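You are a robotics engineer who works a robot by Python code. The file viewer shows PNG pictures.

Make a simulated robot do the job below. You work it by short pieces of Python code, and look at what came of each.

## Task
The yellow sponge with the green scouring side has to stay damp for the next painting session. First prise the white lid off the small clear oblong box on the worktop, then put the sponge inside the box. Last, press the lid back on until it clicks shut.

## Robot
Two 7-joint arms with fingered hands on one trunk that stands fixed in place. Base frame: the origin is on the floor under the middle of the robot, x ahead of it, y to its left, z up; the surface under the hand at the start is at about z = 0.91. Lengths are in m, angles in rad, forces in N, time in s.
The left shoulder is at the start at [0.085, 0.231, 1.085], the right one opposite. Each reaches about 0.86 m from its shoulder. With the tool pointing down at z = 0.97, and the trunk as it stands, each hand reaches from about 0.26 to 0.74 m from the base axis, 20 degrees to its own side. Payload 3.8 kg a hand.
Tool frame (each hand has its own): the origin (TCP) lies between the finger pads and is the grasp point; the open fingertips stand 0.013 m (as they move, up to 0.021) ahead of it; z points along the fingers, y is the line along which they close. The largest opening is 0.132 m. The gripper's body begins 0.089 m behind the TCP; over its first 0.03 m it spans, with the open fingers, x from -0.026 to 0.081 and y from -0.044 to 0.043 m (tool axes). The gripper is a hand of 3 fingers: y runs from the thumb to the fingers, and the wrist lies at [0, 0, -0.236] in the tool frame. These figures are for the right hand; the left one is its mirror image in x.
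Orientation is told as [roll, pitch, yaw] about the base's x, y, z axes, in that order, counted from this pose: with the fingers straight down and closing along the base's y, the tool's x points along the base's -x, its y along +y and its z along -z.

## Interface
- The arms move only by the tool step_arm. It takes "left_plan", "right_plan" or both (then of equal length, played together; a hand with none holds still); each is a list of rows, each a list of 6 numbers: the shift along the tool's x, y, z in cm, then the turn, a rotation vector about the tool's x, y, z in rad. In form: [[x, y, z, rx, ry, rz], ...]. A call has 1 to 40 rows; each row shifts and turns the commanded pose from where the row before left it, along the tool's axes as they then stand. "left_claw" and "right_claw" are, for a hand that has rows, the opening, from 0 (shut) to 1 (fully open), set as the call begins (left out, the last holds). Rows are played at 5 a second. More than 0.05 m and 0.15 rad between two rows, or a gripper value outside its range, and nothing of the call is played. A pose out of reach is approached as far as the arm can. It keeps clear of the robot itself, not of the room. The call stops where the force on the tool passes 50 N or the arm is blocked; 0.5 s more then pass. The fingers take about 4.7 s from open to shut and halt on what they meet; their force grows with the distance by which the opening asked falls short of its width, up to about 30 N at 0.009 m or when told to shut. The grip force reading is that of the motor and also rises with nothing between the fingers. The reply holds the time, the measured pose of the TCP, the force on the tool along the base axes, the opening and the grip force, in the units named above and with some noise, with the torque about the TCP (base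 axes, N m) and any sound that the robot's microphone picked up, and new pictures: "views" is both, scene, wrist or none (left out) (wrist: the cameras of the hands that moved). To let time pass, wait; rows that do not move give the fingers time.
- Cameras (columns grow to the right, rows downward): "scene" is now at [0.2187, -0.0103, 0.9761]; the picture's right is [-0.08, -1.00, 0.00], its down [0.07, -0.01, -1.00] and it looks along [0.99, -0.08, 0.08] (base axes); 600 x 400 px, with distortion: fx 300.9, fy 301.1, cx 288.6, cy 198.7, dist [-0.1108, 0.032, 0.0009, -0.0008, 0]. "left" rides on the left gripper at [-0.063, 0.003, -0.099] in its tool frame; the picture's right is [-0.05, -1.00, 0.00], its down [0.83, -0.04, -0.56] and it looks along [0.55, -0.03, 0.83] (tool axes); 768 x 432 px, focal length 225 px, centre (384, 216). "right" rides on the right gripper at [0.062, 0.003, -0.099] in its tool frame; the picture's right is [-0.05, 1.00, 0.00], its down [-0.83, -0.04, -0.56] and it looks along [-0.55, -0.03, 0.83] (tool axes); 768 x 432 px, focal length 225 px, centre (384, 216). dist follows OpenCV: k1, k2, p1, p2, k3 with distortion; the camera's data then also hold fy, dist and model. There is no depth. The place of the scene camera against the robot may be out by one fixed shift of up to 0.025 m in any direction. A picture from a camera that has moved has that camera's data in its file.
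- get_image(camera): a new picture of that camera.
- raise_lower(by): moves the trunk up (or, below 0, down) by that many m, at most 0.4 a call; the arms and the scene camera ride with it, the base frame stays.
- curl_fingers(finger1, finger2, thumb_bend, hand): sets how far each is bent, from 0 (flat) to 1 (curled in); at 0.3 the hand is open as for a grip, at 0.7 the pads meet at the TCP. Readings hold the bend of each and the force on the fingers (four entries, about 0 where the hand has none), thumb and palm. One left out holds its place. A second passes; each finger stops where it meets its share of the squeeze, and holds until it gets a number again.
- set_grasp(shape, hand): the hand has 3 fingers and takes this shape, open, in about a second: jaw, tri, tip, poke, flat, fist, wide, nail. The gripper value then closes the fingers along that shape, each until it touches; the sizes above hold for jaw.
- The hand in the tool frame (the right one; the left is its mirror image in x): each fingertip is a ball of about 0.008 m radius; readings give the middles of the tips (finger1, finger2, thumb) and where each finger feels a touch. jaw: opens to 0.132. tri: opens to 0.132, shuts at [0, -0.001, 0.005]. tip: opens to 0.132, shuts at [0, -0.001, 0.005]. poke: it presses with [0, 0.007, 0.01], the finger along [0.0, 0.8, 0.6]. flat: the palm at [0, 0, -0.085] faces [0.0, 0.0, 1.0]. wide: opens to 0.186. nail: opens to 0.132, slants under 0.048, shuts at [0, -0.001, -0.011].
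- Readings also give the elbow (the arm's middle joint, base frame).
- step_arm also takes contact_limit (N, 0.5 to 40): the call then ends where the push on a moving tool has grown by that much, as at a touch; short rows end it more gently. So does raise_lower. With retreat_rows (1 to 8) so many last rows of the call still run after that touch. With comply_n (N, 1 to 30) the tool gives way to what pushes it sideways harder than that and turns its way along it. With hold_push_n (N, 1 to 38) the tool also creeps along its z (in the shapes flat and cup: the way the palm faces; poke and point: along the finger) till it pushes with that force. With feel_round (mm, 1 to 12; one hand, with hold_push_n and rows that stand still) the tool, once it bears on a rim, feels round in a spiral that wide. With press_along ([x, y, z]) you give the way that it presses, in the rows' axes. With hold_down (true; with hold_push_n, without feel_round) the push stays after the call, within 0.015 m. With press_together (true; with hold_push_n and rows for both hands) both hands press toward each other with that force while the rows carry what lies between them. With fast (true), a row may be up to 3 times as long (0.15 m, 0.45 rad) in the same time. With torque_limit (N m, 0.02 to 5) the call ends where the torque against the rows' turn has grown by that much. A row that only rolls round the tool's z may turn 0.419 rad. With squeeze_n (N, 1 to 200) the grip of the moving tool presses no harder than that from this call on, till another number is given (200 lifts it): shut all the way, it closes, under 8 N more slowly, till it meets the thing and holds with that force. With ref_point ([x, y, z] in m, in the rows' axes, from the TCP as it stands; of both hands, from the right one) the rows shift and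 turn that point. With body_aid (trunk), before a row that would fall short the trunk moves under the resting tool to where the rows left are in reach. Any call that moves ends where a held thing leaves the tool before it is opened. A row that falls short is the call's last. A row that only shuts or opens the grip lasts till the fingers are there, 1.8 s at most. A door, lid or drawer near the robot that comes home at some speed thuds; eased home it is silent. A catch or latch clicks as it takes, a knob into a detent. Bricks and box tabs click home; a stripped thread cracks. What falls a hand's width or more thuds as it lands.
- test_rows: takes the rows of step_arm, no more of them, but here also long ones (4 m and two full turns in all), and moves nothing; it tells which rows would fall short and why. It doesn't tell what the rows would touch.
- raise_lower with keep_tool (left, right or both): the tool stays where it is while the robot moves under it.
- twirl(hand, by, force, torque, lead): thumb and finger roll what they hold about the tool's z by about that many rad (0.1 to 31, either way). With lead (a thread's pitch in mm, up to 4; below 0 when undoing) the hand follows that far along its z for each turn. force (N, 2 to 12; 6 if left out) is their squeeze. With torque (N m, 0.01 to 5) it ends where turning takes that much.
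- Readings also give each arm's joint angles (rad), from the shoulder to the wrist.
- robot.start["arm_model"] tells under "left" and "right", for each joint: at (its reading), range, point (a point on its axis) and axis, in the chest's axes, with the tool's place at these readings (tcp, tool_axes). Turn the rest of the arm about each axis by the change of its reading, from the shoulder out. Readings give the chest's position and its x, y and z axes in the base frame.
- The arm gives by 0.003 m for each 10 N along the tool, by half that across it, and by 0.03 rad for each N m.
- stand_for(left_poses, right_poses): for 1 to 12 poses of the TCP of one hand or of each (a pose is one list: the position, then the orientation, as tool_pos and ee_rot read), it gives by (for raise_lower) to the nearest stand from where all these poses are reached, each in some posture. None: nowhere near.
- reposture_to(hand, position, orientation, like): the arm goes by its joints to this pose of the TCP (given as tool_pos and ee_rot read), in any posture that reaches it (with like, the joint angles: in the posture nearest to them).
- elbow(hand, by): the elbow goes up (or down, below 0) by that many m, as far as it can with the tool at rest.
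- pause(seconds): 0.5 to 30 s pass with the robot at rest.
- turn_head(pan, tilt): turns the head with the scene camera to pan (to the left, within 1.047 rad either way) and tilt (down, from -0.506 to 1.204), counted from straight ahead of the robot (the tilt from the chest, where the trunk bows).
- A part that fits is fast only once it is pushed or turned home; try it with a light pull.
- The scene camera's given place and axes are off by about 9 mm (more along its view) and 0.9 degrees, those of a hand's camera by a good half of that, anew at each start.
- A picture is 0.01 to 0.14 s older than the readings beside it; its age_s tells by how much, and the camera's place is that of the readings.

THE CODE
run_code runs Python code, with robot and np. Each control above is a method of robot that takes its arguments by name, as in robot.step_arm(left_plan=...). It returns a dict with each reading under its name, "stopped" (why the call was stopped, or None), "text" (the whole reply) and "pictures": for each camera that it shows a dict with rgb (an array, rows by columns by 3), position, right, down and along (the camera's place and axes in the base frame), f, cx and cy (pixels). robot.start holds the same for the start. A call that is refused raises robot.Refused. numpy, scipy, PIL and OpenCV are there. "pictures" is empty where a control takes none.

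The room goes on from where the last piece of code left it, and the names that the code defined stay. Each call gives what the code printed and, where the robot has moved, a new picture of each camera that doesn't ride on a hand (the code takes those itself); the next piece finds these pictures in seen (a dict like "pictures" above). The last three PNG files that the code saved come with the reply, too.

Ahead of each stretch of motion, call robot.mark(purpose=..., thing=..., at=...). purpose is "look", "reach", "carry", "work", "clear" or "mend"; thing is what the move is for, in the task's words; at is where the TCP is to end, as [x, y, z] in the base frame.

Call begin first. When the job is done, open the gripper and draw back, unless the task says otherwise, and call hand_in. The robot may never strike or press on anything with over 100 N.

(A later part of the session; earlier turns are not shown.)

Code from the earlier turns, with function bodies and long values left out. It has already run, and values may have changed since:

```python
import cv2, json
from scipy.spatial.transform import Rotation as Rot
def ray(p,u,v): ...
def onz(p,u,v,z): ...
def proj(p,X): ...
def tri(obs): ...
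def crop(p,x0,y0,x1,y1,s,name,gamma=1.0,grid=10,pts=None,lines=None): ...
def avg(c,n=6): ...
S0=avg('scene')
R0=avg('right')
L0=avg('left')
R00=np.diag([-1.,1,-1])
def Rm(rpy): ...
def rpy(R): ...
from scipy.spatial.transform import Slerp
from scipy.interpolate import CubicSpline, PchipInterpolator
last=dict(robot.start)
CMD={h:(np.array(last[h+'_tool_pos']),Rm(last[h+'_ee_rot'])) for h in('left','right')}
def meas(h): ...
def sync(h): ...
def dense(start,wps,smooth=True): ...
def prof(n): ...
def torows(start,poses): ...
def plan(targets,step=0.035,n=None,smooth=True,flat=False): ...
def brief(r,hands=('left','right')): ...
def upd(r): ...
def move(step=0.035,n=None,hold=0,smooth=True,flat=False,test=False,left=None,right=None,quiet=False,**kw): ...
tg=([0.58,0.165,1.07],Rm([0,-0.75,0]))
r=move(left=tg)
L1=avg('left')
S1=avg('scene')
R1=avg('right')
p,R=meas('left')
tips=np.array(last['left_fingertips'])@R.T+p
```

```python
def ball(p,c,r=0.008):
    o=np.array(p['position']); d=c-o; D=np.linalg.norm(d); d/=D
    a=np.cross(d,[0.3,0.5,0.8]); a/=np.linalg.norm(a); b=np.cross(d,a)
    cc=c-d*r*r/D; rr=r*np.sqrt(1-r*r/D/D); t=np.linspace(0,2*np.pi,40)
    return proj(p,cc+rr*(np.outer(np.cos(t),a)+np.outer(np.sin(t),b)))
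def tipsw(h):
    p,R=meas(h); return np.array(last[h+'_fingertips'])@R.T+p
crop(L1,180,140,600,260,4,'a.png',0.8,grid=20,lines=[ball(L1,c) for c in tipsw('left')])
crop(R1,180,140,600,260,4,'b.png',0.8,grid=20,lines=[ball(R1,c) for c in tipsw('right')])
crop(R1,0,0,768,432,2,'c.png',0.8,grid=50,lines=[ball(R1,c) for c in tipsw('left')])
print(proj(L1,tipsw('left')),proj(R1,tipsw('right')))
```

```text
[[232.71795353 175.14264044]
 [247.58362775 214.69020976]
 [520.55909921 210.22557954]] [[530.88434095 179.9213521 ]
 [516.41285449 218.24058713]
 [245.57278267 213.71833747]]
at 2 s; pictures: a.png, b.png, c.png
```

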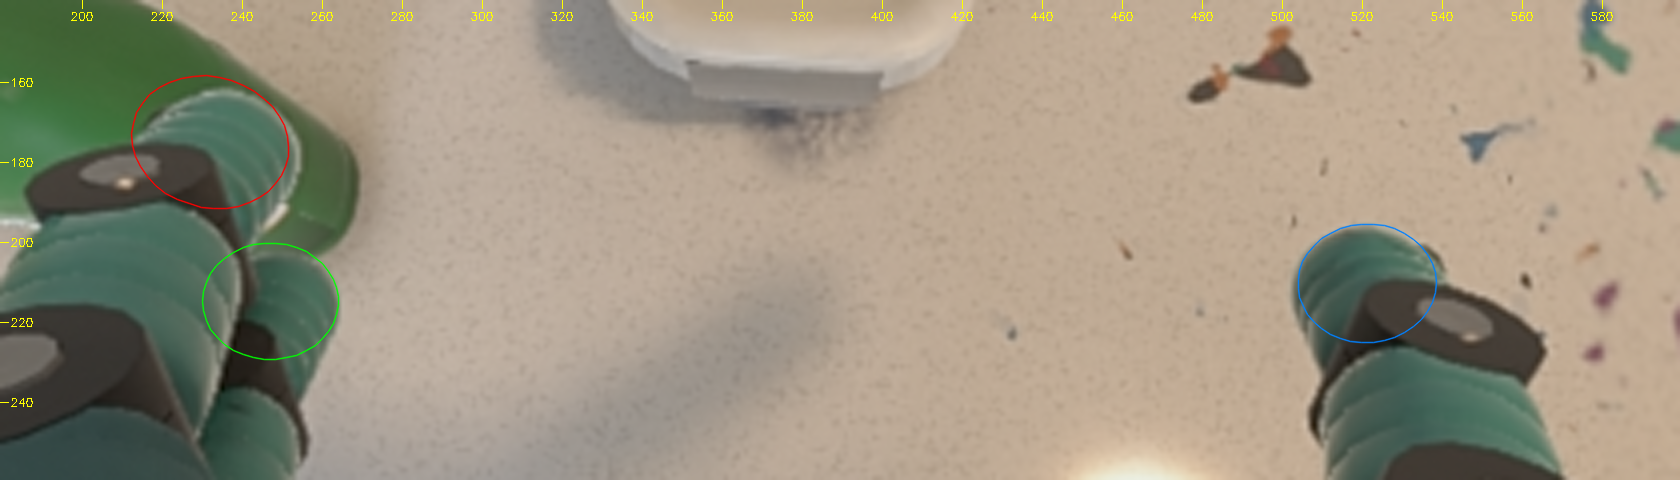

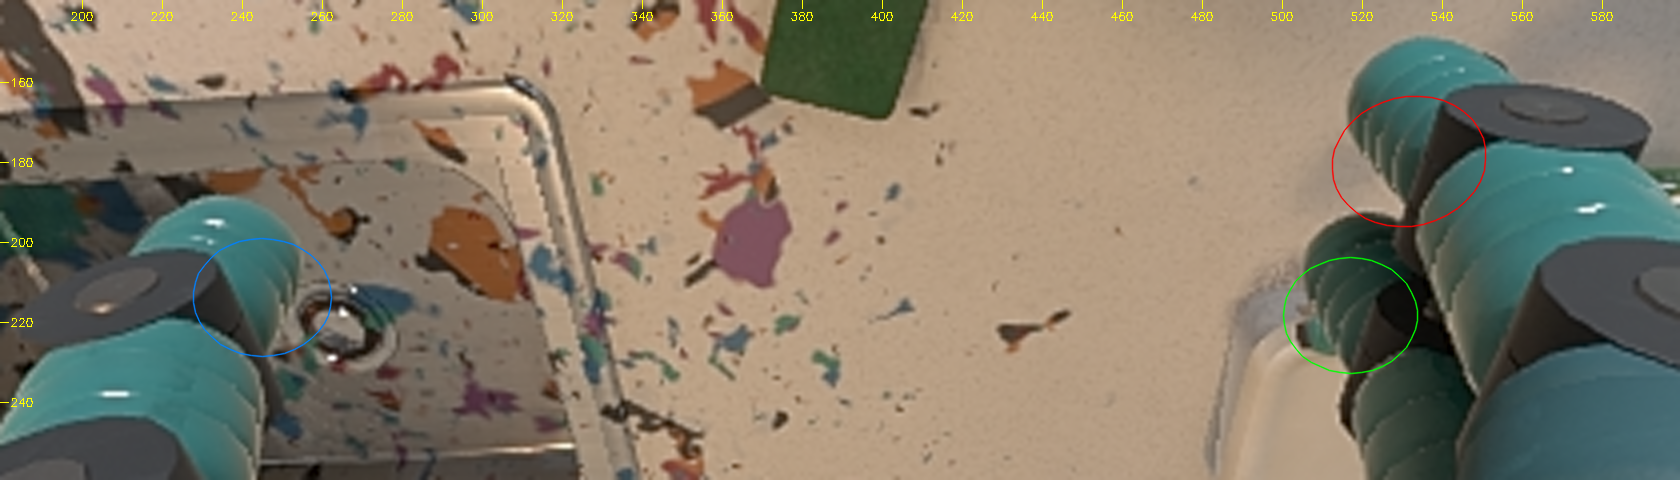

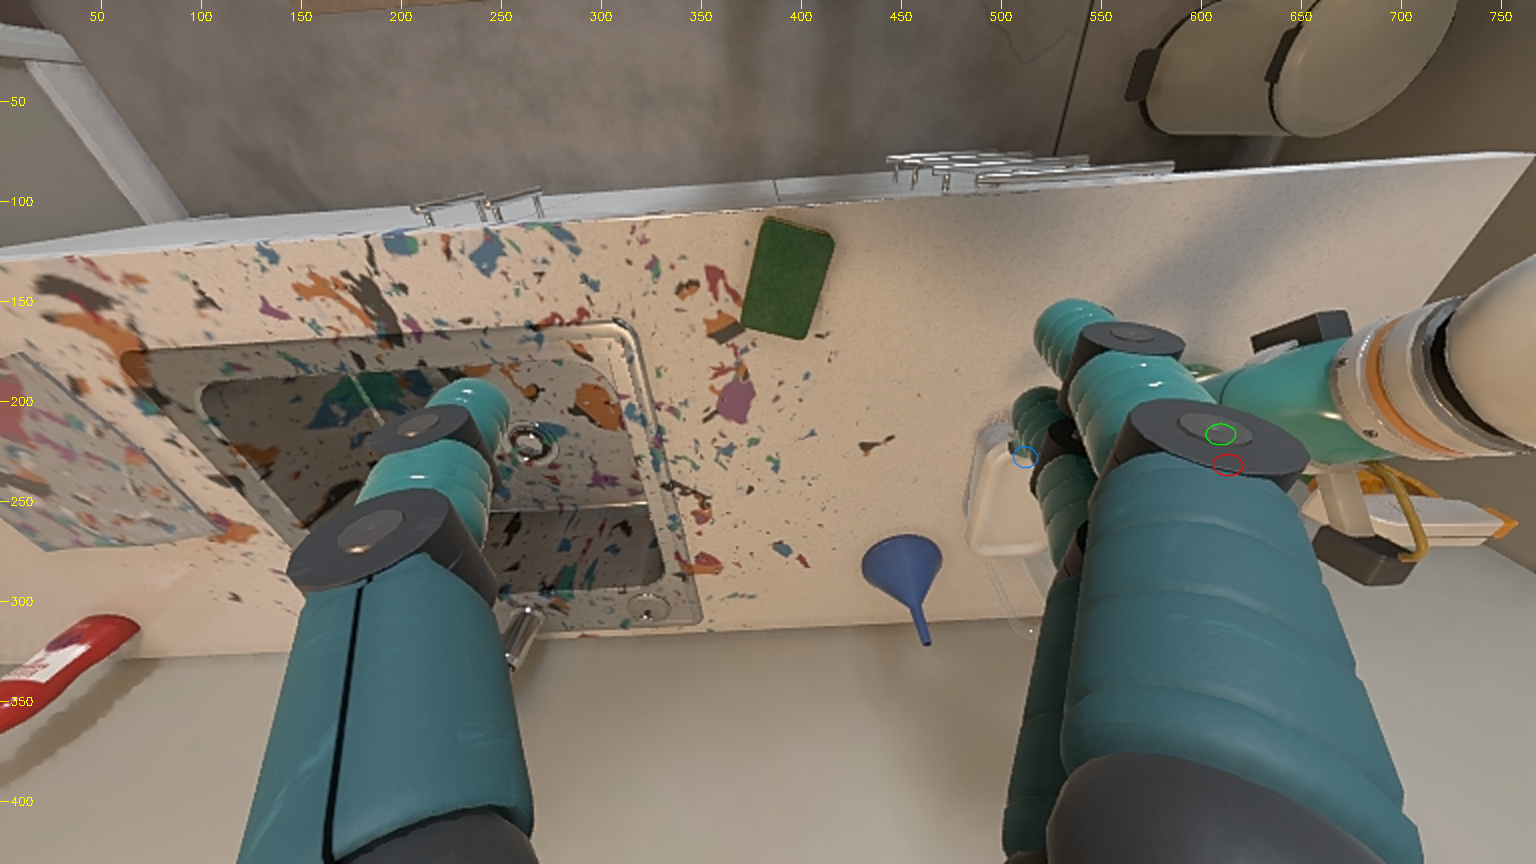

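```python
from scipy.optimize import least_squares
def topdown(p,z,xr=(0.40,1.0),yr=(-0.45,0.45),res=0.001):
    xs=np.arange(xr[1],xr[0],-res); ys=np.arange(yr[1],yr[0],-res)
    X,Y=np.meshgrid(xs,ys,indexing='ij'); W=np.stack([X,Y,np.full_like(X,z)],-1).reshape(-1,3)
    uv=proj(p,W); bad=(W-p['position'])@p['along']<0.02; uv[bad]=-10
    uv=uv.reshape(X.shape+(2,)).astype(np.float32)
    return cv2.remap(p['rgb'].astype(np.float32),uv[...,0],uv[...,1],cv2.INTER_CUBIC).clip(0,255).astype(np.uint8),uv
def match(pa,pb,z=0.903,th=0.9):
    A,ua=topdown(pa,z);B,ub=topdown(pb,z)
    ga=cv2.GaussianBlur(cv2.cvtColor(A,cv2.COLOR_RGB2GRAY),(0,0),1.2);gb=cv2.GaussianBlur(cv2.cvtColor(B,cv2.COLOR_RGB2GRAY),(0,0),1.2)
    pts=cv2.goodFeaturesToTrack(ga,400,0.005,12,blockSize=7)[:,0].astype(int); out=[]
    for x,y in pts:
        w=13;s=16
        if min(x,y)<w+s or x>=ga.shape[1]-w-s or y>=ga.shape[0]-w-s: continue
        T=ga[y-w:y+w+1,x-w:x+w+1]
        if np.median(T)<110 or T.min()<10: continue
        c=cv2.matchTemplate(gb[y-w-s:y+w+s+1,x-w-s:x+w+s+1],T,cv2.TM_CCOEFF_NORMED)
        j,i=np.unravel_index(c.argmax(),c.shape)
        if c.max()<th or min(i,j)==0 or max(i,j)==2*s: continue
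        di=0.5*(c[j,i-1]-c[j,i+1])/(c[j,i-1]-2*c[j,i]+c[j,i+1]);dj=0.5*(c[j-1,i]-c[j+1,i])/(c[j-1,i]-2*c[j,i]+c[j+1,i])
        q=np.array([[[x+i-s+di,y+j-s+dj]]],np.float32)
        b=[cv2.remap(ub[...,k].copy(),q[...,0],q[...,1],cv2.INTER_LINEAR)[0,0] for k in (0,1)]
        X=1.0-y*0.001;Y=0.45-x*0.001
        if X<0.44 or (Y<-0.205 and X>0.50) or (X<0.56 and -0.15<Y<-0.02): continue
        out.append((ua[y,x],np.array(b),(X,Y)))
    return out
M=[('right',R1,'left',L1,match(R1,L1)),('right',R0,'left',L0,match(R0,L0)),('left',L0,'left',L1,match(L0,L1))]
print([len(m[4]) for m in M])
def corr(p,x):
    A=np.stack([p['right'],p['down'],p['along']],1); q=dict(p)
    q['position']=p['position']+A@x[:3]; B=A@Rot.from_rotvec(x[3:6]).as_matrix()
    q['right'],q['down'],q['along']=B.T; return q
TL1=tipsw('left');TR1=tipsw('right')
KNOWN=[('left',L1,TL1,[(235.5,178),(248,217),(519.5,211)]),('right',R1,TR1,[(536.4,166.4),(522.4,207.9),(236.7,204.1)]),('scene',S1,TL1,[(66.5,134.5),(57,143.5),(182.3,139)])]
FREE=[[('left',L1,351,155),('scene',S1,118.5,218.2)],[('left',L1,400.5,157.7),('scene',S1,153.5,218.2)],
      [('left',L1,352.5,163.5),('scene',S1,118.5,233.2)],[('left',L1,399,166.3),('scene',S1,153.5,233.2),('right',R0,504,216)],
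      [('right',R0,463,321),('scene',S1,228.2,191)]]
TAB=[[('left',L1,499,157),('scene',S1,253,258.5)],[('left',L1,481,161.5),('scene',S1,237.5,259.5)],[('left',L1,461,202),('scene',S1,210.7,265.7)],[('left',L1,432.5,222.7),('scene',S1,177.7,269)]]
IDX={'left':0,'right':6,'scene':12}
def res(x):
    C=lambda n,p:corr(p,x[IDX[n]:IDX[n]+6]); z=x[18]; r=[]
    for na,pa,nb,pb,ms in M:
        a=C(na,pa);b=C(nb,pb)
        for ua,ub,_ in ms: r+=list((proj(a,onz(b,*ub,z))[0]-ua)/0.7)
    for n,p,X,uv in KNOWN: r+=list(((proj(C(n,p),X)-np.array(uv))/1.0).ravel())
    for ob in FREE:
        o=[(C(n,p),u,v) for n,p,u,v in ob]; X,_=tri(o)
        for p,u,v in o: r+=list((proj(p,X)[0]-(u,v))/0.6)
    for (na,pa,ua,va),(nb,pb,ub,vb) in TAB: r+=list((proj(C(nb,pb),onz(C(na,pa),ua,va,z))[0]-(ub,vb))/0.6)
    r+=list(x[:12]/np.tile([.003]*3+[.006]*3,2))+list(x[12:18]/([.012]*3+[.01]*3))+[(z-0.91)/0.005]
    return np.array(r)
sol=least_squares(res,np.r_[np.zeros(18),0.905],loss='soft_l1',x_scale=0.003); XC=sol.x
print(np.round(XC,4),np.median(np.abs(sol.fun)),np.abs(sol.fun).max())
print(np.round(np.sqrt(np.diag(np.linalg.inv(sol.jac.T@sol.jac))),4))
def C(n,p): return corr(p,XC[IDX[n]:IDX[n]+6])
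for ob in FREE: print(tri([(C(n,p),u,v) for n,p,u,v in ob]))
```

```text
[102, 21, 18]
[-5.000e-04 -1.100e-03 -1.000e-03 -1.400e-03  3.000e-03  1.700e-03
 -5.000e-04  4.100e-03  5.900e-03 -2.300e-03  8.600e-03  1.710e-02
 -6.500e-03  8.100e-03  2.100e-03 -4.500e-03  8.000e-03  1.010e-02
  9.088e-01] 0.0990153639192418 3.4953252460768454
[0.0004 0.0004 0.0006 0.0014 0.0014 0.0006 0.0005 0.0005 0.0004 0.0014
 0.0021 0.0013 0.0025 0.004  0.0024 0.0082 0.006  0.0056 0.0011]
(array([0.65438868, 0.19851101, 0.97211856]), [np.float64(0.0004778558789578186), np.float64(0.0004778558789578346)])
(array([0.65443033, 0.14865875, 0.9719509 ]), [np.float64(0.0003636422578995261), np.float64(0.0003636422578994296)])
(array([0.65430924, 0.19860431, 0.95094073]), [np.float64(3.143950029856223e-05), np.float64(3.14395002986984e-05)])
(array([0.65385308, 0.14831793, 0.95126838]), [np.float64(0.000718543948404476), np.float64(0.0005374730553078688), np.float64(0.0007471825397131756)])
(array([0.90126796, 0.07027155, 1.03387039]), [np.float64(0.0005321446752687333), np.float64(0.0005321446752687089)])
at 2 s; pictures: none, as the robot has not moved
```

```python
ZT=0.909
def rr(cx,cy,yaw,L,W,r,z,n=8):
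    pts=[]
    for k,(sx,sy) in enumerate([(1,1),(-1,1),(-1,-1),(1,-1)]):
        for t in np.linspace(k*np.pi/2,(k+1)*np.pi/2,n):
            pts.append([sx*(L/2-r)+r*np.cos(t),sy*(W/2-r)+r*np.sin(t)])
    pts=np.array(pts+[pts[0]]); c,s=np.cos(yaw),np.sin(yaw)
    return np.c_[pts@np.array([[c,s],[-s,c]])+[cx,cy],np.full(len(pts),z)]
l1=C('left',L1);s1=C('scene',S1);r0=C('right',R0);l0=C('left',L0)
for uv in [(329,120),(336.5,40),(426.5,42),(425.3,120),(385,12),(376,156)]: print(uv,onz(l1,*uv,0.9735))
def onx(p,u,v,x):
    o,d=ray(p,u,v); return o+d*(x-o[0])/d[0]
print('lid top',onx(s1,140,214.5,0.662),'skirt bottom',onx(s1,156,226.7,0.657),'box bottom',onx(s1,140,262.5,0.672))
bx,by=0.731,0.1735
mod=[rr(bx,by,0,0.150,0.096,0.024,0.9745),rr(bx,by,0,0.150,0.096,0.024,0.960),rr(bx,by,0,0.138,0.084,0.02,0.960),rr(bx,by,0,0.128,0.074,0.018,0.914)]
crop(l1,315,0,440,185,6,'a.png',1.2,lines=[proj(l1,m) for m in mod[:2]])
crop(s1,95,205,205,275,12,'b.png',0.8,lines=[proj(s1,m) for m in mod])
crop(r0,470,195,540,290,10,'c.png',1.0,lines=[proj(r0,m) for m in mod])
```

```text
(329, 120) [0.69036885 0.22242831 0.9735    ]
(336.5, 40) [0.78495902 0.22160214 0.9735    ]
(426.5, 42) [0.79039062 0.12327117 0.9735    ]
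(425.3, 120) [0.69661447 0.12380237 0.9735    ]
(385, 12) [0.8255917  0.17043261 0.9735    ]
(376, 156) [0.65432767 0.17304482 0.9735    ]
lid top [0.662      0.17137273 0.97734586] skirt bottom [0.657      0.14620145 0.95982284] box bottom [0.672      0.17451735 0.90741178]
at 2 s; pictures: a.png, b.png, c.png
```

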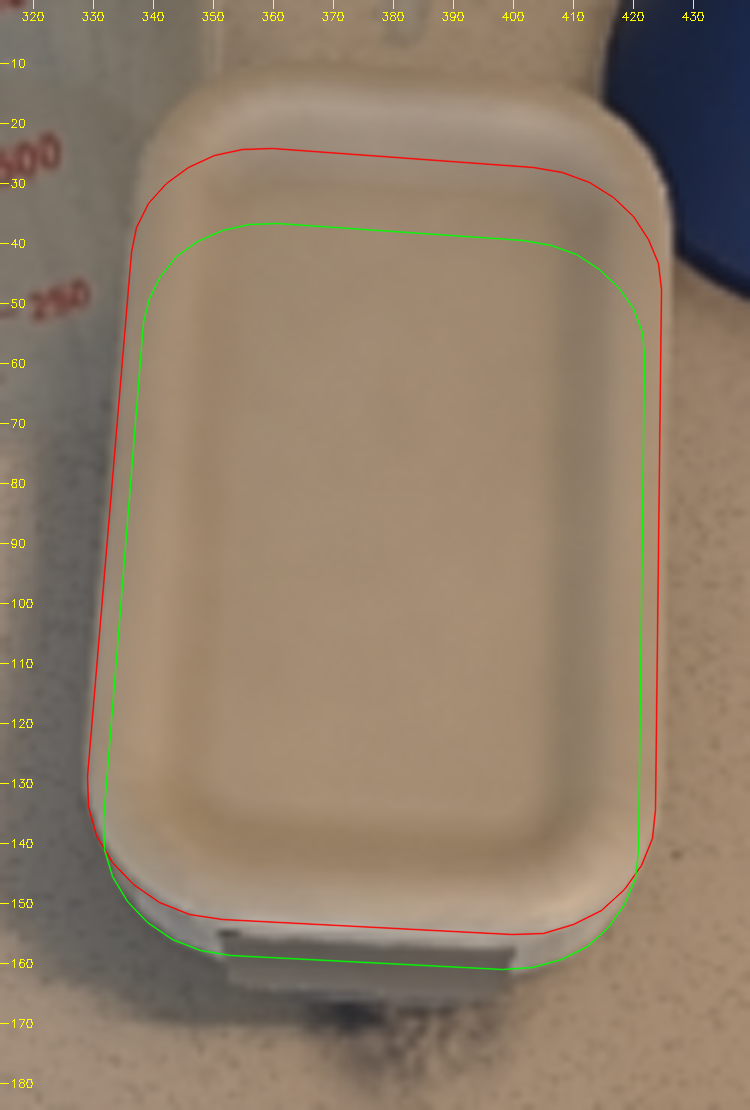

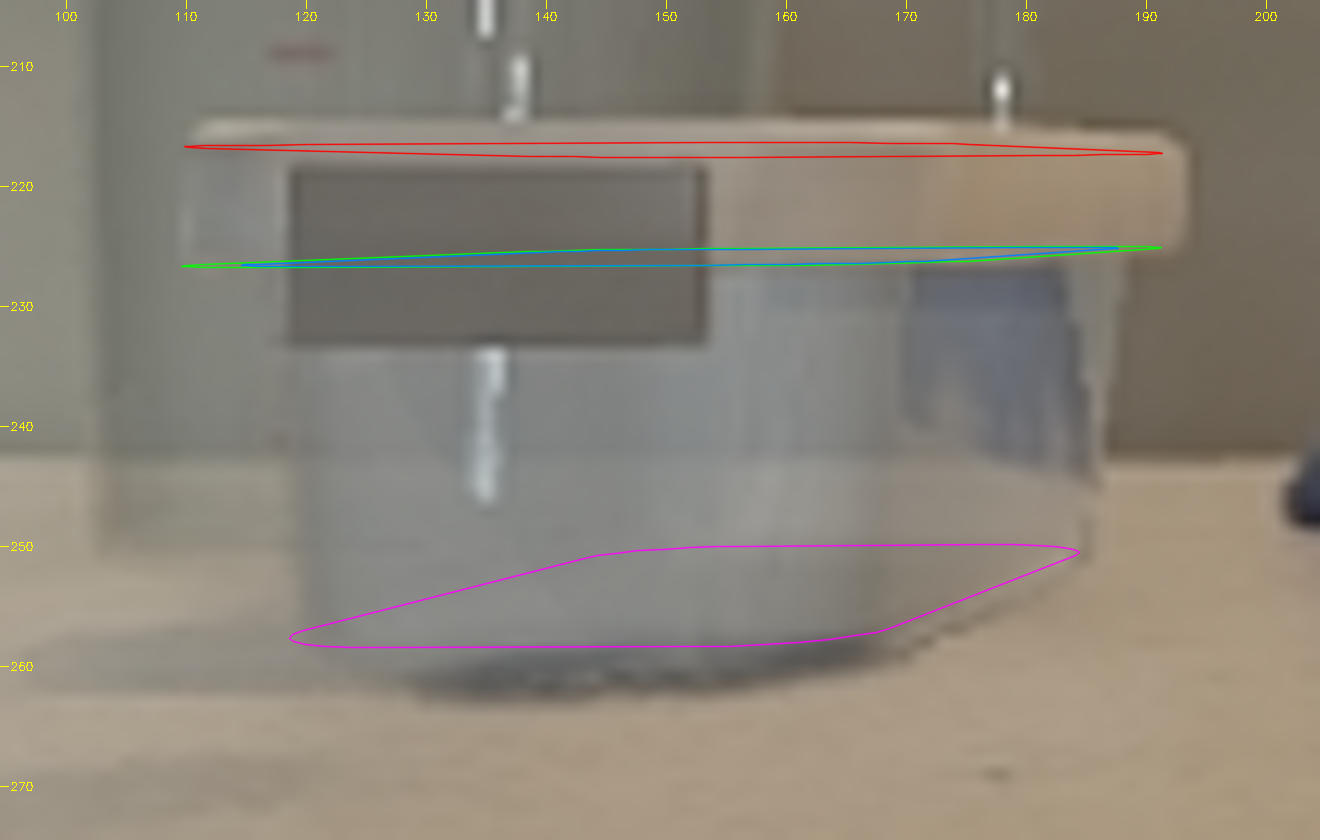

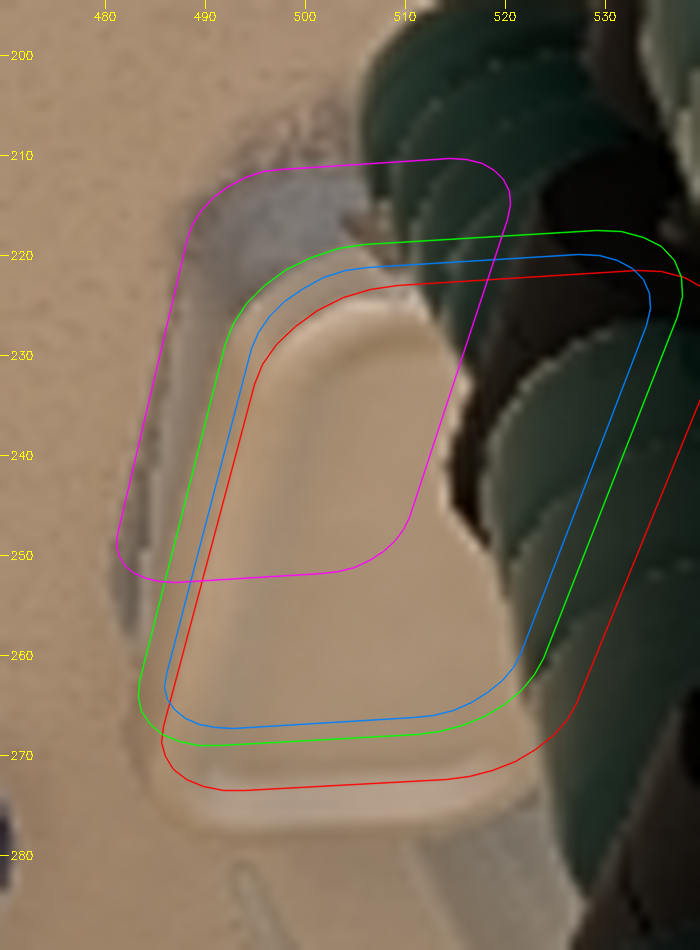

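```python
pL,RL=meas('left')
def ontoolx(p,u,v,x,pose):
    o,d=ray(p,u,v); o=pose[1].T@(o-pose[0]); d=pose[1].T@d; return o+d*(x-o[0])/d[0]
for nm,p,uv,x in [('th dist',l1,(543.5,220),-0.009),('th mid',l1,(561,270),-0.0105),('f1 dist',l1,(210,182),-0.021),('f1 mid',l1,(179,231),-0.0225),
                  ('th dist S',s1,(174,125.5),0.009),('th mid S',s1,(157.5,100),0.0105),('f2 dist S',s1,(48.5,130),0.021),('f2 mid S',s1,(46.5,103.5),0.0225)]:
    print(nm,np.round(ontoolx(p,*uv,x,(pL,RL)),4))
r1=C('right',R1)
def circ(pose,z,r):
    t=np.linspace(0,2*np.pi,40); return np.c_[r*np.cos(t),r*np.sin(t),np.full(40,z)]@pose[1].T+pose[0]
crop(r1,560,110,768,320,5,'a.png',0.8,grid=20,lines=[proj(r1,circ((pL,RL),z,r)) for z,r in[(-0.138,0.03),(-0.16,0.035),(-0.19,0.04)]])
sx,sy,syaw=0.488,-0.0815,-0.29
mod=[rr(sx,sy,syaw,0.098,0.062,0.007,0.939),rr(sx,sy,syaw,0.098,0.062,0.007,0.910)]
crop(r0,350,90,440,185,9,'b.png',0.8,lines=[proj(r0,m) for m in mod])
crop(s1,290,235,405,310,9,'c.png',0.8,lines=[proj(s1,m) for m in mod])
for uv in [(379.7,115),(370.5,155),(416,126),(404.5,163),(386,109.5),(411,117),(374,163.5),(397,169)]: print(uv,np.round(onz(r0,*uv,0.938),4))
for uv in [(641.5,305),(630,378),(600,282.5),(635,295),(620,384),(602,377)]: print('L1',uv,np.round(onz(l1,*uv,0.938),4))
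```

```text
th dist [-0.009  -0.0709 -0.0175]
th mid [-0.0105 -0.057  -0.0488]
f1 dist [-0.021   0.068  -0.0188]
f1 mid [-0.0225  0.0555 -0.051 ]
th dist S [ 0.009  -0.0704 -0.0163]
th mid S [ 0.0105 -0.0578 -0.0473]
f2 dist S [ 0.021   0.0689 -0.0179]
f2 mid S [ 0.0225  0.0571 -0.0493]
(379.7, 115) [ 0.4416 -0.0993  0.938 ]
(370.5, 155) [ 0.5083 -0.1211  0.938 ]
(416, 126) [ 0.4632 -0.0384  0.938 ]
(404.5, 163) [ 0.5279 -0.059   0.938 ]
(386, 109.5) [ 0.4339 -0.0883  0.938 ]
(411, 117) [ 0.4482 -0.0471  0.938 ]
(374, 163.5) [ 0.5249 -0.1162  0.938 ]
(397, 169) [ 0.5388 -0.0734  0.938 ]
L1 (641.5, 305) [ 0.5135 -0.1248  0.938 ]
L1 (630, 378) [ 0.4404 -0.1012  0.938 ]
L1 (600, 282.5) [ 0.536  -0.0803  0.938 ]
L1 (635, 295) [ 0.5239 -0.1189  0.938 ]
L1 (620, 384) [ 0.4345 -0.0896  0.938 ]
L1 (602, 377) [ 0.4408 -0.0711  0.938 ]
at 2 s; pictures: a.png, b.png, c.png
```

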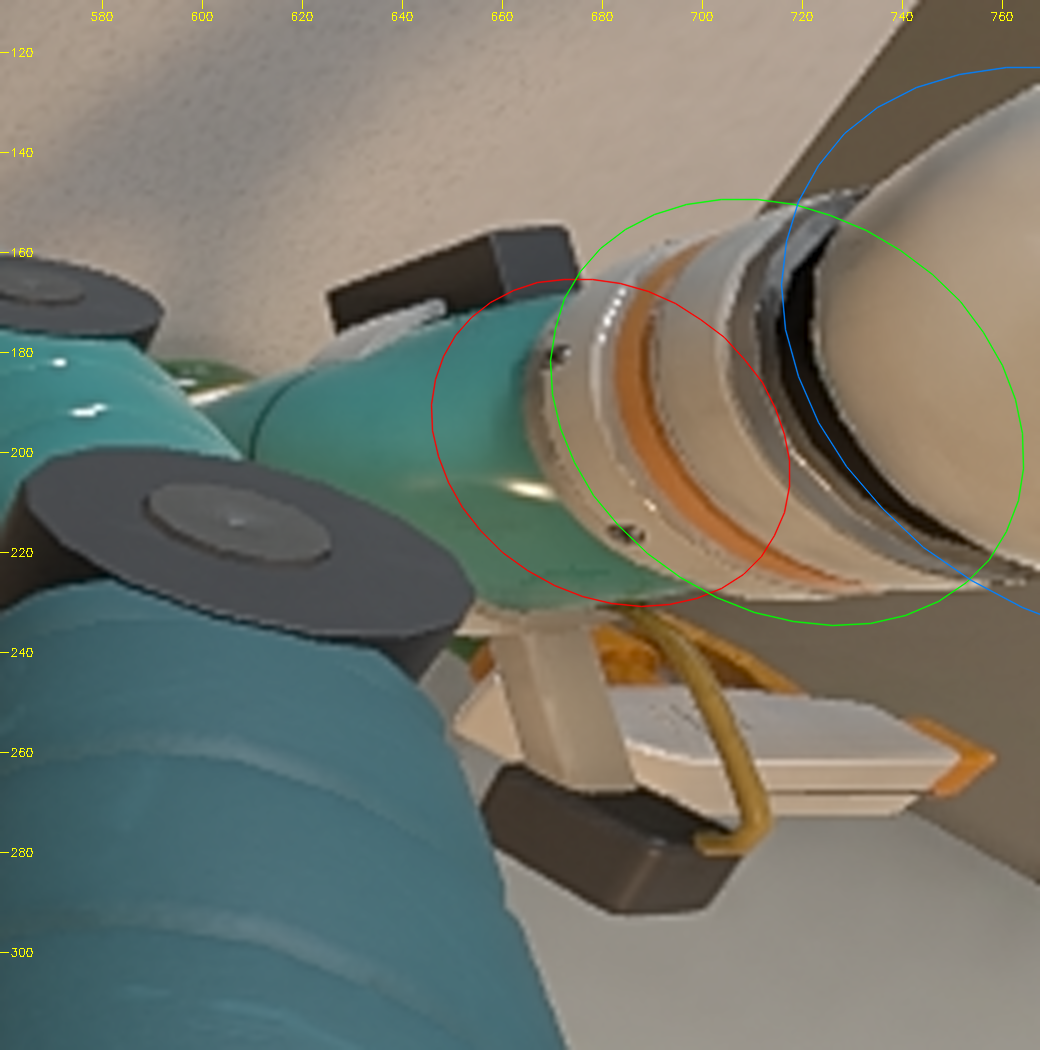

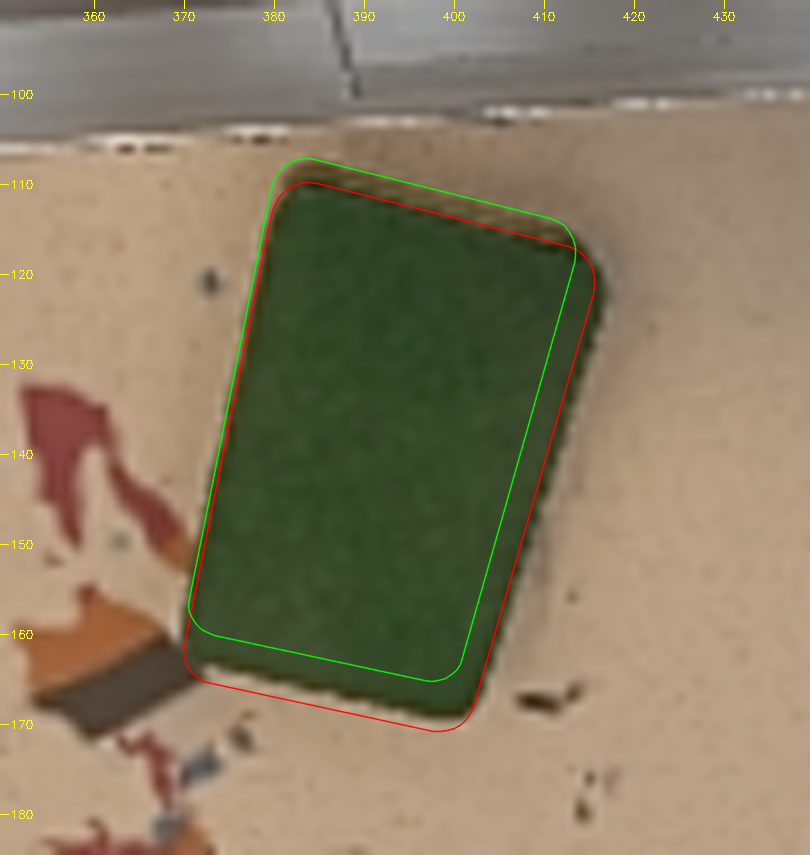

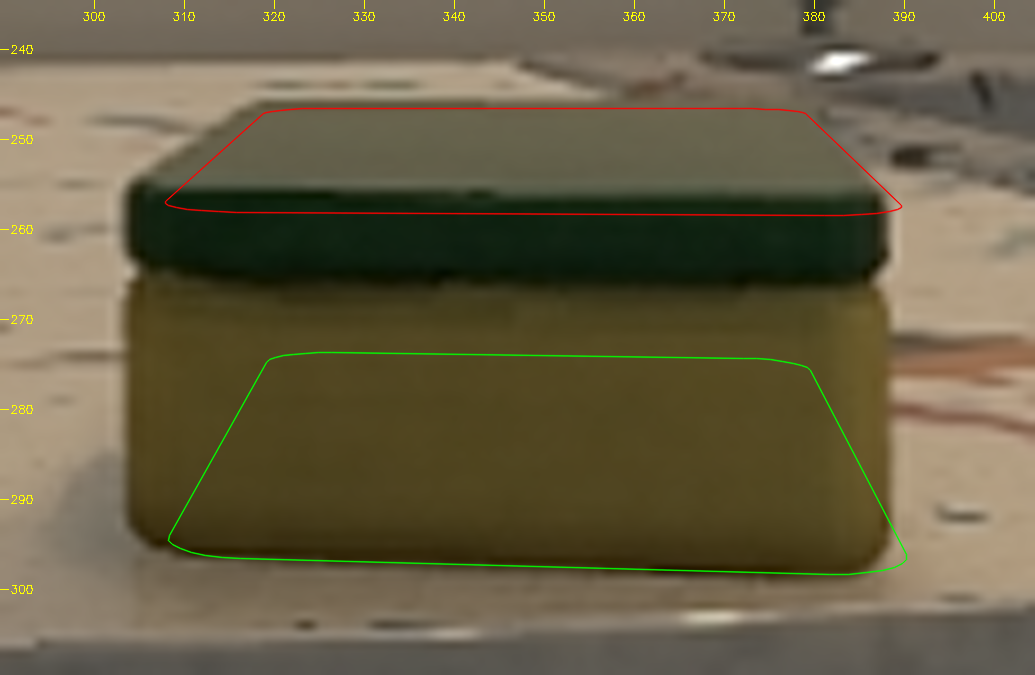

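```python
Rx=lambda a:Rot.from_rotvec([a,0,0]).as_matrix()
Ry=lambda a:Rot.from_rotvec([0,a,0]).as_matrix()
Rz=lambda a:Rot.from_rotvec([0,0,a]).as_matrix()
def Rhold(t,yaw=0): return Rz(yaw)@Ry(-(np.pi/2-t))@Rz(np.pi)@R00
def tcp(tip,R,d=0.012): return np.array(tip,float)-d*R[:,2]
def tst(h,wps,step=0.049):
    return move(**{h:wps},test=True,step=step,flat=True)
def tlong(h,wps):
    r=robot.test_rows(**{h+'_plan':torows(CMD[h],[(np.array(p,float),R) for p,R in wps])}); print(r['text'].split('\n'+h+' fingertips')[0])
RH=Rhold(0.16)
pre=[([0.50,-0.06,1.12],Ry(-0.7)@Rz(np.pi/2)@R00),([0.60,0.10,0.98],Rhold(0.3,0.25))]
W=pre+[(tcp([0.64,0.173,0.936],RH),RH),(tcp([0.712,0.173,0.932],RH),RH)]
print('hold in place');tst('right',W)
for c in [(0.64,0.10),(0.62,0.08),(0.66,0.03)]:
    print('draw to',c);tlong('right',W+[(tcp([c[0]-0.028,c[1],0.932],RH),RH),(tcp([c[0]-0.10,c[1],0.94],RH),RH)])
for tilt in (0.25,0.3,0.35,0.4):
    for x in (0.72,0.74):
        Rl=Rm([0,-tilt,0]);print('lid',tilt,x,end=' ');tlong('left',[(tcp([x,0.173,1.0],Rl),Rl),(tcp([x,0.173,0.967],Rl),Rl)])
for c in [(0.74,0.173),(0.70,0.15),(0.66,0.12),(0.64,0.10),(0.62,0.08),(0.66,0.03)]:
    for a,b in[(0.3,0.0),(0.45,0.12)]:
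        for yw in (np.pi/2,-np.pi/2):
            R=Ry(-b)@Rx(a)@Rz(yw)@R00
            print(c,a,b,round(yw,2),robot.stand_for(right_poses=[list(tcp([c[0],c[1],z],R))+list(rpy(R)) for z in (0.93,1.0)])['text'][:60])
```

```text
hold in place
28 rows: every row is in reach
right fingertips at the last pose, as now bent (base frame): [[0.707, 0.099, 0.945], [0.703, 0.099, 0.921], [0.704, 0.248, 0.933]]
draw to (0.64, 0.1)
every row is in reach
draw to (0.62, 0.08)
every row is in reach
draw to (0.66, 0.03)
every row is in reach
lid 0.25 0.72 every row is in reach
lid 0.25 0.74 every row is in reach
lid 0.3 0.72 every row is in reach
lid 0.3 0.74 every row is in reach
lid 0.35 0.72 every row is in reach
lid 0.35 0.74 every row is in reach
lid 0.4 0.72 every row is in reach
lid 0.4 0.74 every row is in reach
(0.74, 0.173) 0.3 0.0 1.57 by: None
(0.74, 0.173) 0.3 0.0 -1.57 by: None
(0.74, 0.173) 0.45 0.12 1.57 by: None
(0.74, 0.173) 0.45 0.12 -1.57 by: None
(0.7, 0.15) 0.3 0.0 1.57 by: None
(0.7, 0.15) 0.3 0.0 -1.57 by: None
(0.7, 0.15) 0.45 0.12 1.57 by: None
(0.7, 0.15) 0.45 0.12 -1.57 by: None
(0.66, 0.12) 0.3 0.0 1.57 by: None
(0.66, 0.12) 0.3 0.0 -1.57 by: None
(0.66, 0.12) 0.45 0.12 1.57 by: None
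(0.66, 0.12) 0.45 0.12 -1.57 by: None
(0.64, 0.1) 0.3 0.0 1.57 by: None
(0.64, 0.1) 0.3 0.0 -1.57 by: None
(0.64, 0.1) 0.45 0.12 1.57 by: 0.0
(0.64, 0.1) 0.45 0.12 -1.57 by: 0.0
(0.62, 0.08) 0.3 0.0 1.57 by: None
(0.62, 0.08) 0.3 0.0 -1.57 by: None
(0.62, 0.08) 0.45 0.12 1.57 by: 0.0
(0.62, 0.08) 0.45 0.12 -1.57 by: 0.0
(0.66, 0.03) 0.3 0.0 1.57 by: None
(0.66, 0.03) 0.3 0.0 -1.57 by: None
(0.66, 0.03) 0.45 0.12 1.57 by: 0.0
(0.66, 0.03) 0.45 0.12 -1.57 by: 0.0
at 2 s; pictures: scene
```

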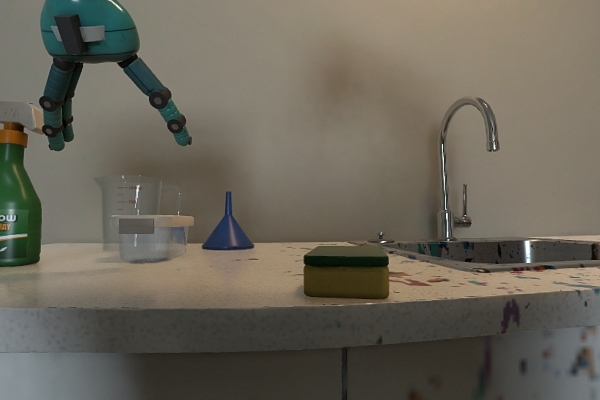

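```python
BX,BY=0.740,0.1728
RLID=Rm([0,-0.28,0])
Lw=[(tcp([0.70,BY,1.035],Rm([0,-0.4,0])),Rm([0,-0.4,0])),(tcp([0.728,BY,0.967],RLID,0.0105),RLID)]
Rp=Rhold(0.25)
Rw=[([0.50,-0.05,1.12],Ry(-0.7)@Rz(np.pi/2)@R00),([0.575,0.10,1.01],Rhold(0.4,0.0)@Rz(0.3)),(tcp([0.612,BY,0.962],Rp),Rp)]
move(left=Lw,right=Rw,test=True,step=0.04)
robot.mark(purpose='reach',thing='white lid and small clear oblong box',at=list(Lw[-1][0]))
r=move(left=Lw,right=Rw,step=0.04,left_claw=0.92,right_claw=0.87)
print(r['right_elbow'],r['left_elbow'],r['right_joint angles'],r['left_joint angles'],r['left_fingertips'],r['right_fingertips'],r['chest position'])
S2=avg('scene');L2=avg('left');R2=avg('right')
s2,l2,r2=C('scene',S2),C('left',L2),C('right',R2)
def boxmod(x,y,yaw=0): return [rr(x,y,yaw,0.168,0.0985,0.024,0.974),rr(x,y,yaw,0.168,0.0985,0.024,0.960),rr(x,y,yaw,0.150,0.082,0.02,0.958),rr(x,y,yaw,0.142,0.074,0.018,0.913)]
crop(s2,0,0,600,400,2,'a.png',0.8,grid=50)
crop(l2,0,0,768,432,2,'b.png',0.9,grid=50,lines=[proj(l2,m) for m in boxmod(BX,BY)[:1]])
crop(r2,0,0,768,432,2,'c.png',0.9,grid=50,lines=[proj(r2,m) for m in boxmod(BX,BY)])
```

```text
26 rows: every row is in reach
left fingertips at the last pose, as now bent (base frame): [[0.738, 0.247, 0.977], [0.715, 0.247, 0.97], [0.726, 0.098, 0.974]]
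right fingertips at the last pose, as now bent (base frame): [[0.608, 0.099, 0.975], [0.602, 0.099, 0.952], [0.604, 0.248, 0.964]]
t 7.9 stopped: None
  left pos [0.7247, 0.1737, 0.9782] rot [0.004, -0.285, -0.002] F [-0.6, -0.6, 0.3] M [0.0, 0.01, -0.02] w 0.1206 gf 0.1 ff [0.0, 0.1, 0.0, 0.0, 0.1, 0.0]
  right pos [0.6, 0.1741, 0.9652] rot [0.004, 1.317, -3.138] F [0.1, -0.2, -0.4] M [-0.04, 0.0, -0.02] w 0.112 gf 0.0 ff [0.1, 0.1, 0.0, 0.0, 0.0, 0.0]
   left joints allow a turn about the tool's z of : [1.92, -4.014]
   right joints allow a turn about the tool's z of : [2.793, -3.84]
[0.3501, -0.0728, 1.1886] [0.3916, 0.3055, 1.1665] [2.548, 0.115, -1.958, 1.478, -2.34, 1.433, 0.628] [2.251, 0.813, -1.513, 0.878, -1.445, 1.44, -1.018] [[-0.0128, 0.069, 0.0055], [0.0125, 0.0699, 0.0047], [0.0004, -0.0695, 0.0039]] [[0.0118, 0.0652, 0.0046], [-0.0123, 0.0648, 0.0051], [0.0003, -0.0673, 0.0047]] [0.0433, 0.0016, 1.0663]
at 8 s; pictures: scene, a.png, b.png, c.png
```

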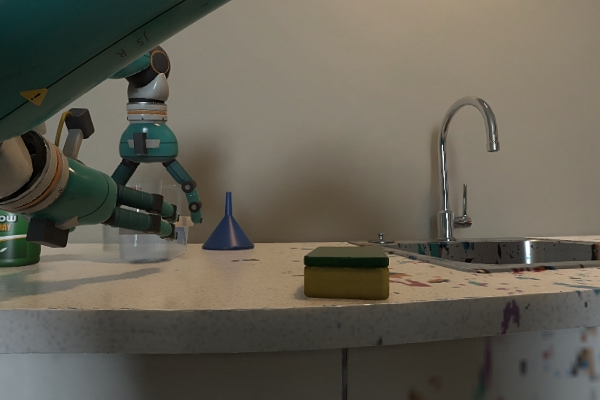

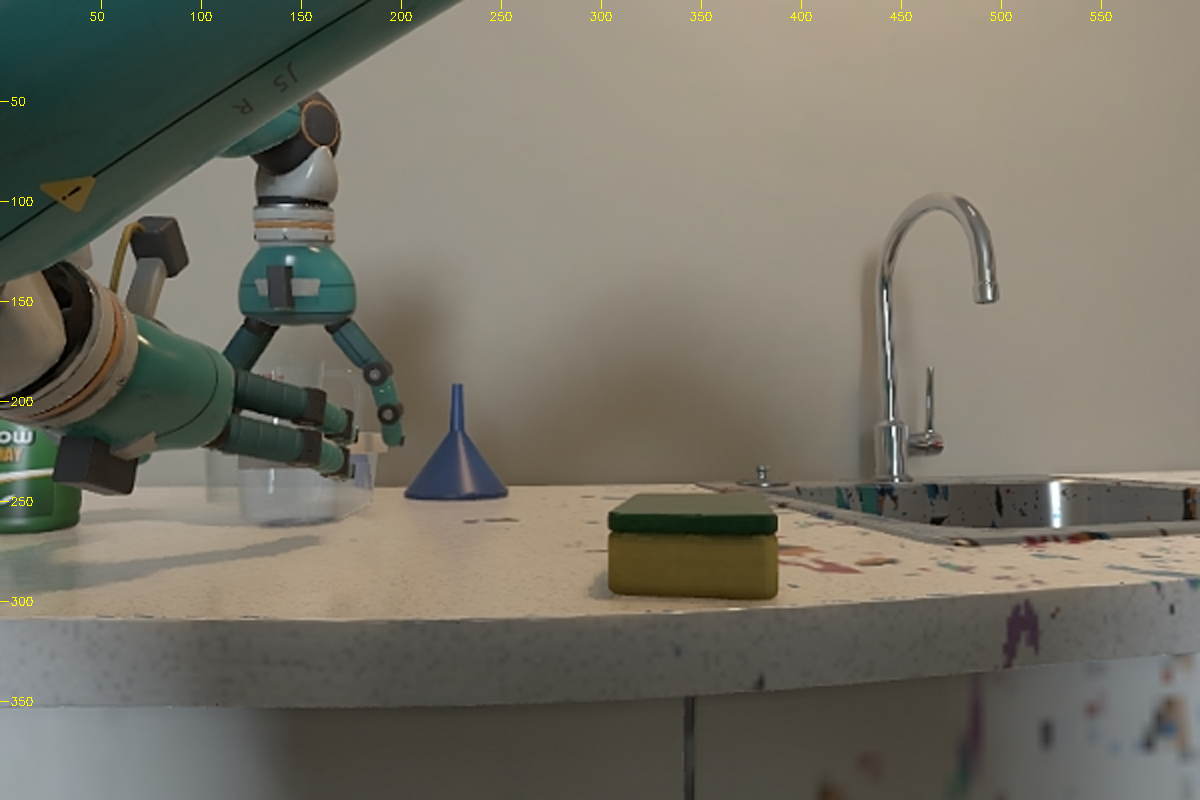

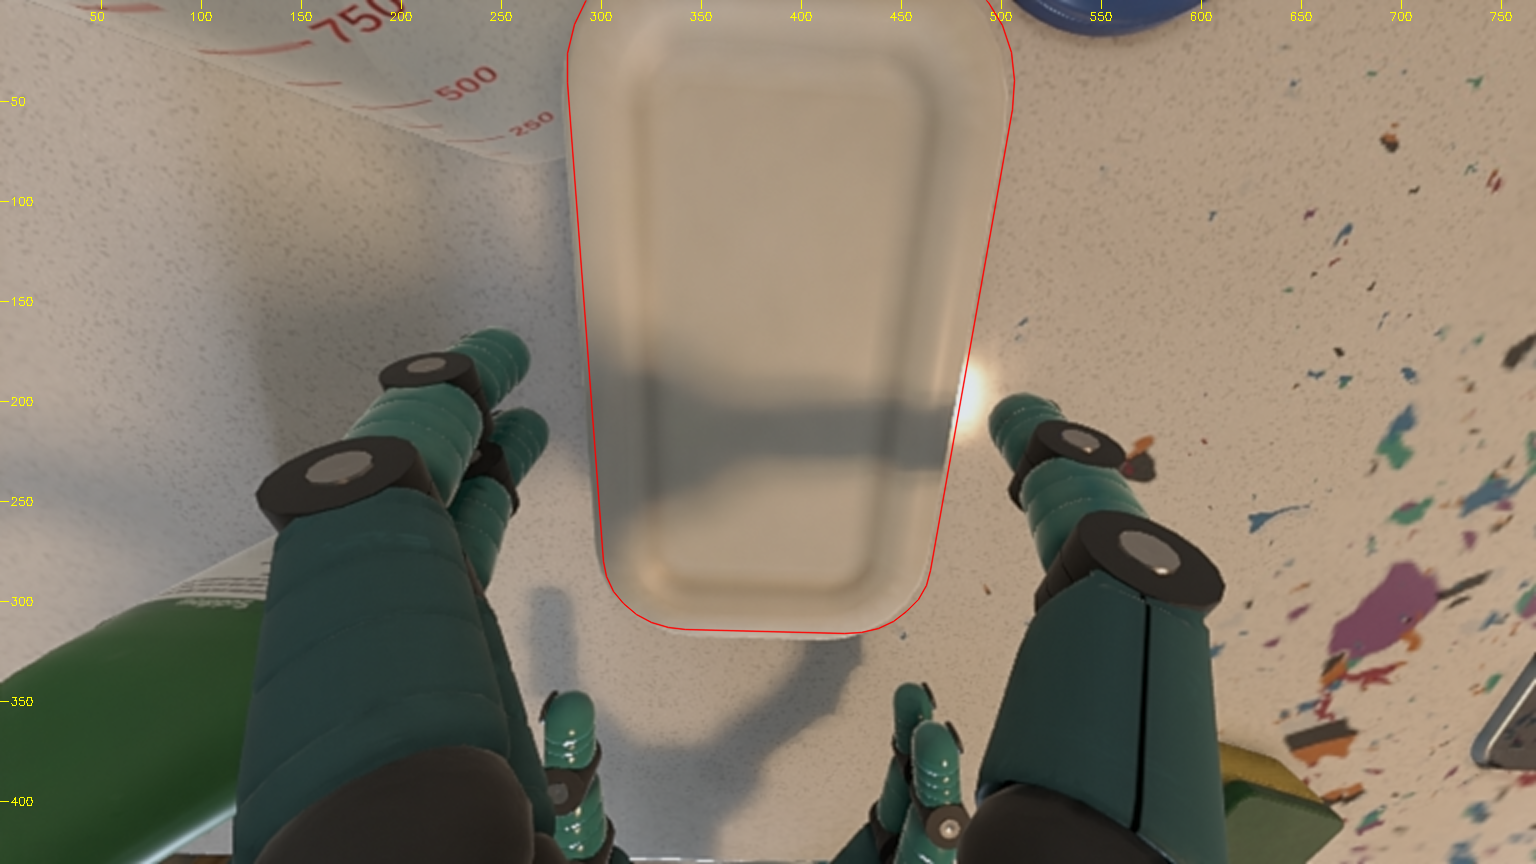

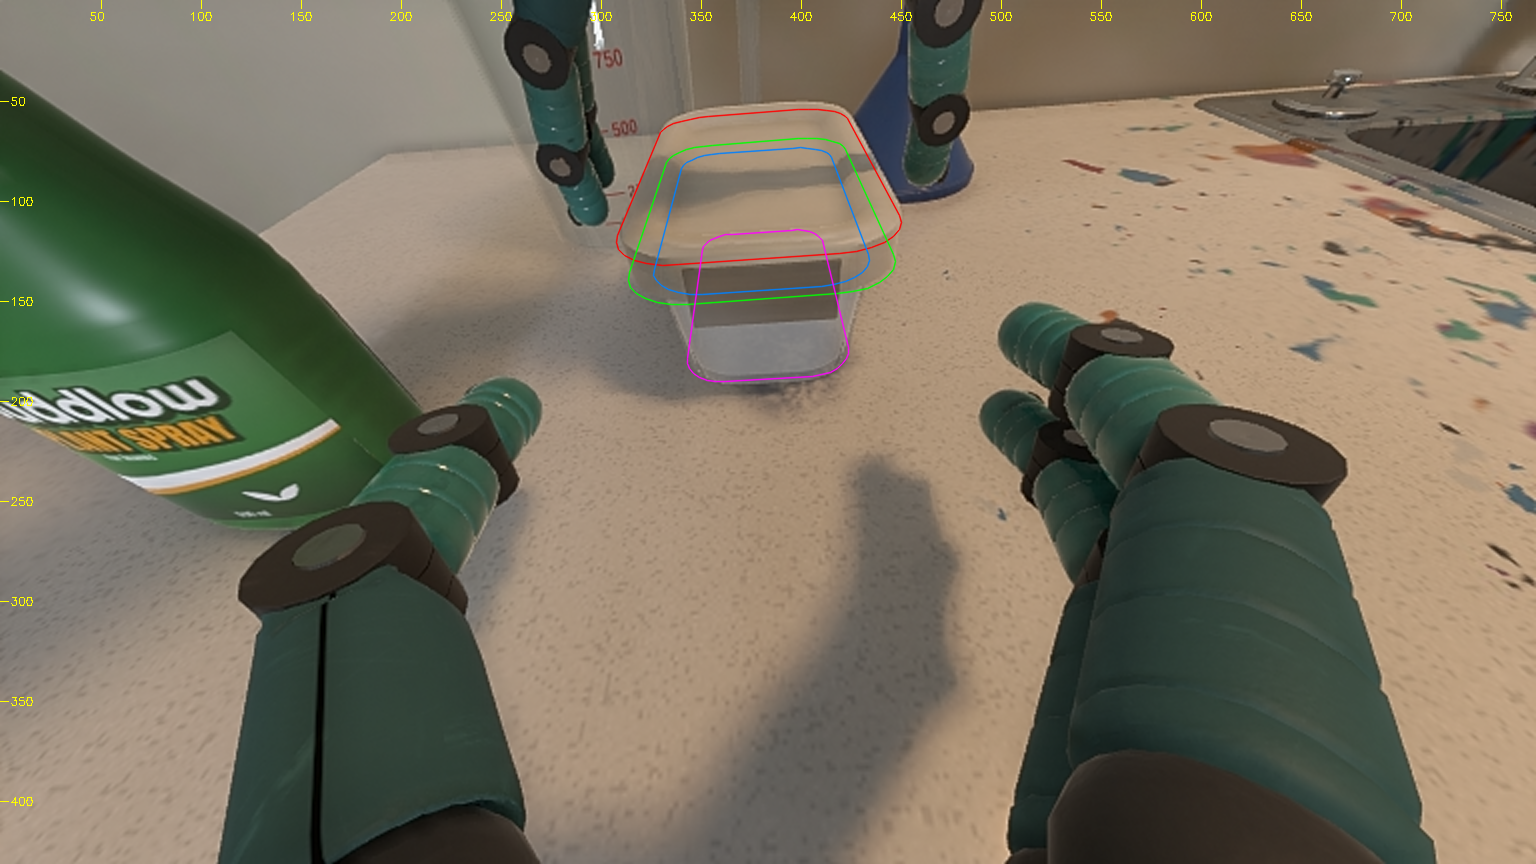

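```python
pR,RR=meas('right')
def ontooly(p,u,v,y,pose):
    o,d=ray(p,u,v); o=pose[1].T@(o-pose[0]); d=pose[1].T@d; return o+d*(y-o[1])/d[1]
print([np.round(ontooly(s2,*uv,0.0,(pR,RR)),3) for uv in[(66,247),(27,240),(45,245)]])
sync('left');sync('right');BY=0.1735
RH=Rhold(0.28)
Rw=[(tcp([0.66,BY-0.001,0.939],RH,0.005),RH),(tcp([0.714,BY-0.001,0.9325],RH,0.005),RH)]
Lw=(tcp([0.727,BY,0.9668],RLID,0.0047),RLID)
robot.mark(purpose='reach',thing='small clear oblong box',at=list(Rw[-1][0]))
r=move(left=Lw,right=Rw,step=0.018)
print(r['right_elbow'],tipsw('left'),tipsw('right'))
def snap(names=('scene','left','right'),n=4):
    return [C(c,avg(c,n)) for c in names]
s3,l3,r3=snap()
crop(s3,40,130,260,290,5,'a.png',0.8,grid=20)
crop(l3,0,0,768,432,2,'b.png',0.9,grid=50,lines=[proj(l3,m) for m in boxmod(BX,BY)[:1]])
crop(r3,0,0,768,432,2,'c.png',0.9,grid=50,lines=[proj(r3,m) for m in boxmod(BX,BY)])
```

```text
[array([-0.045,  0.   , -0.093]), array([-0.048,  0.   , -0.141]), array([-0.048,  0.   , -0.121])]
t 10.1 stopped: None
  left pos [0.7258, 0.1739, 0.9712] rot [-0.006, -0.275, -0.003] F [-0.2, 0.8, 0.0] M [0.01, 0.04, -0.02] w 0.1206 gf 0.0 ff [0.0, 0.0, 0.0, 0.1, 0.0, 0.0]
  right pos [0.709, 0.1711, 0.9354] rot [-0.005, 1.301, 3.134] F [0.2, 0.1, 0.4] M [0.0, 0.03, 0.01] w 0.112 gf 0.1 ff [0.1, 0.0, 0.0, 0.0, 0.0, 0.0]
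   left joints allow a turn about the tool's z of : [1.92, -4.014]
   right joints allow a turn about the tool's z of : [2.793, -3.665]
[0.3677, -0.0753, 1.1255] [[0.73993178 0.24282367 0.96898412]
 [0.71536948 0.24380215 0.96287871]
 [0.72615224 0.10437648 0.96773932]] [[0.71639778 0.10586577 0.9454602 ]
 [0.71045749 0.10631338 0.92209928]
 [0.71379659 0.23838818 0.93452614]]
at 10 s; pictures: scene, a.png, b.png, c.png
```

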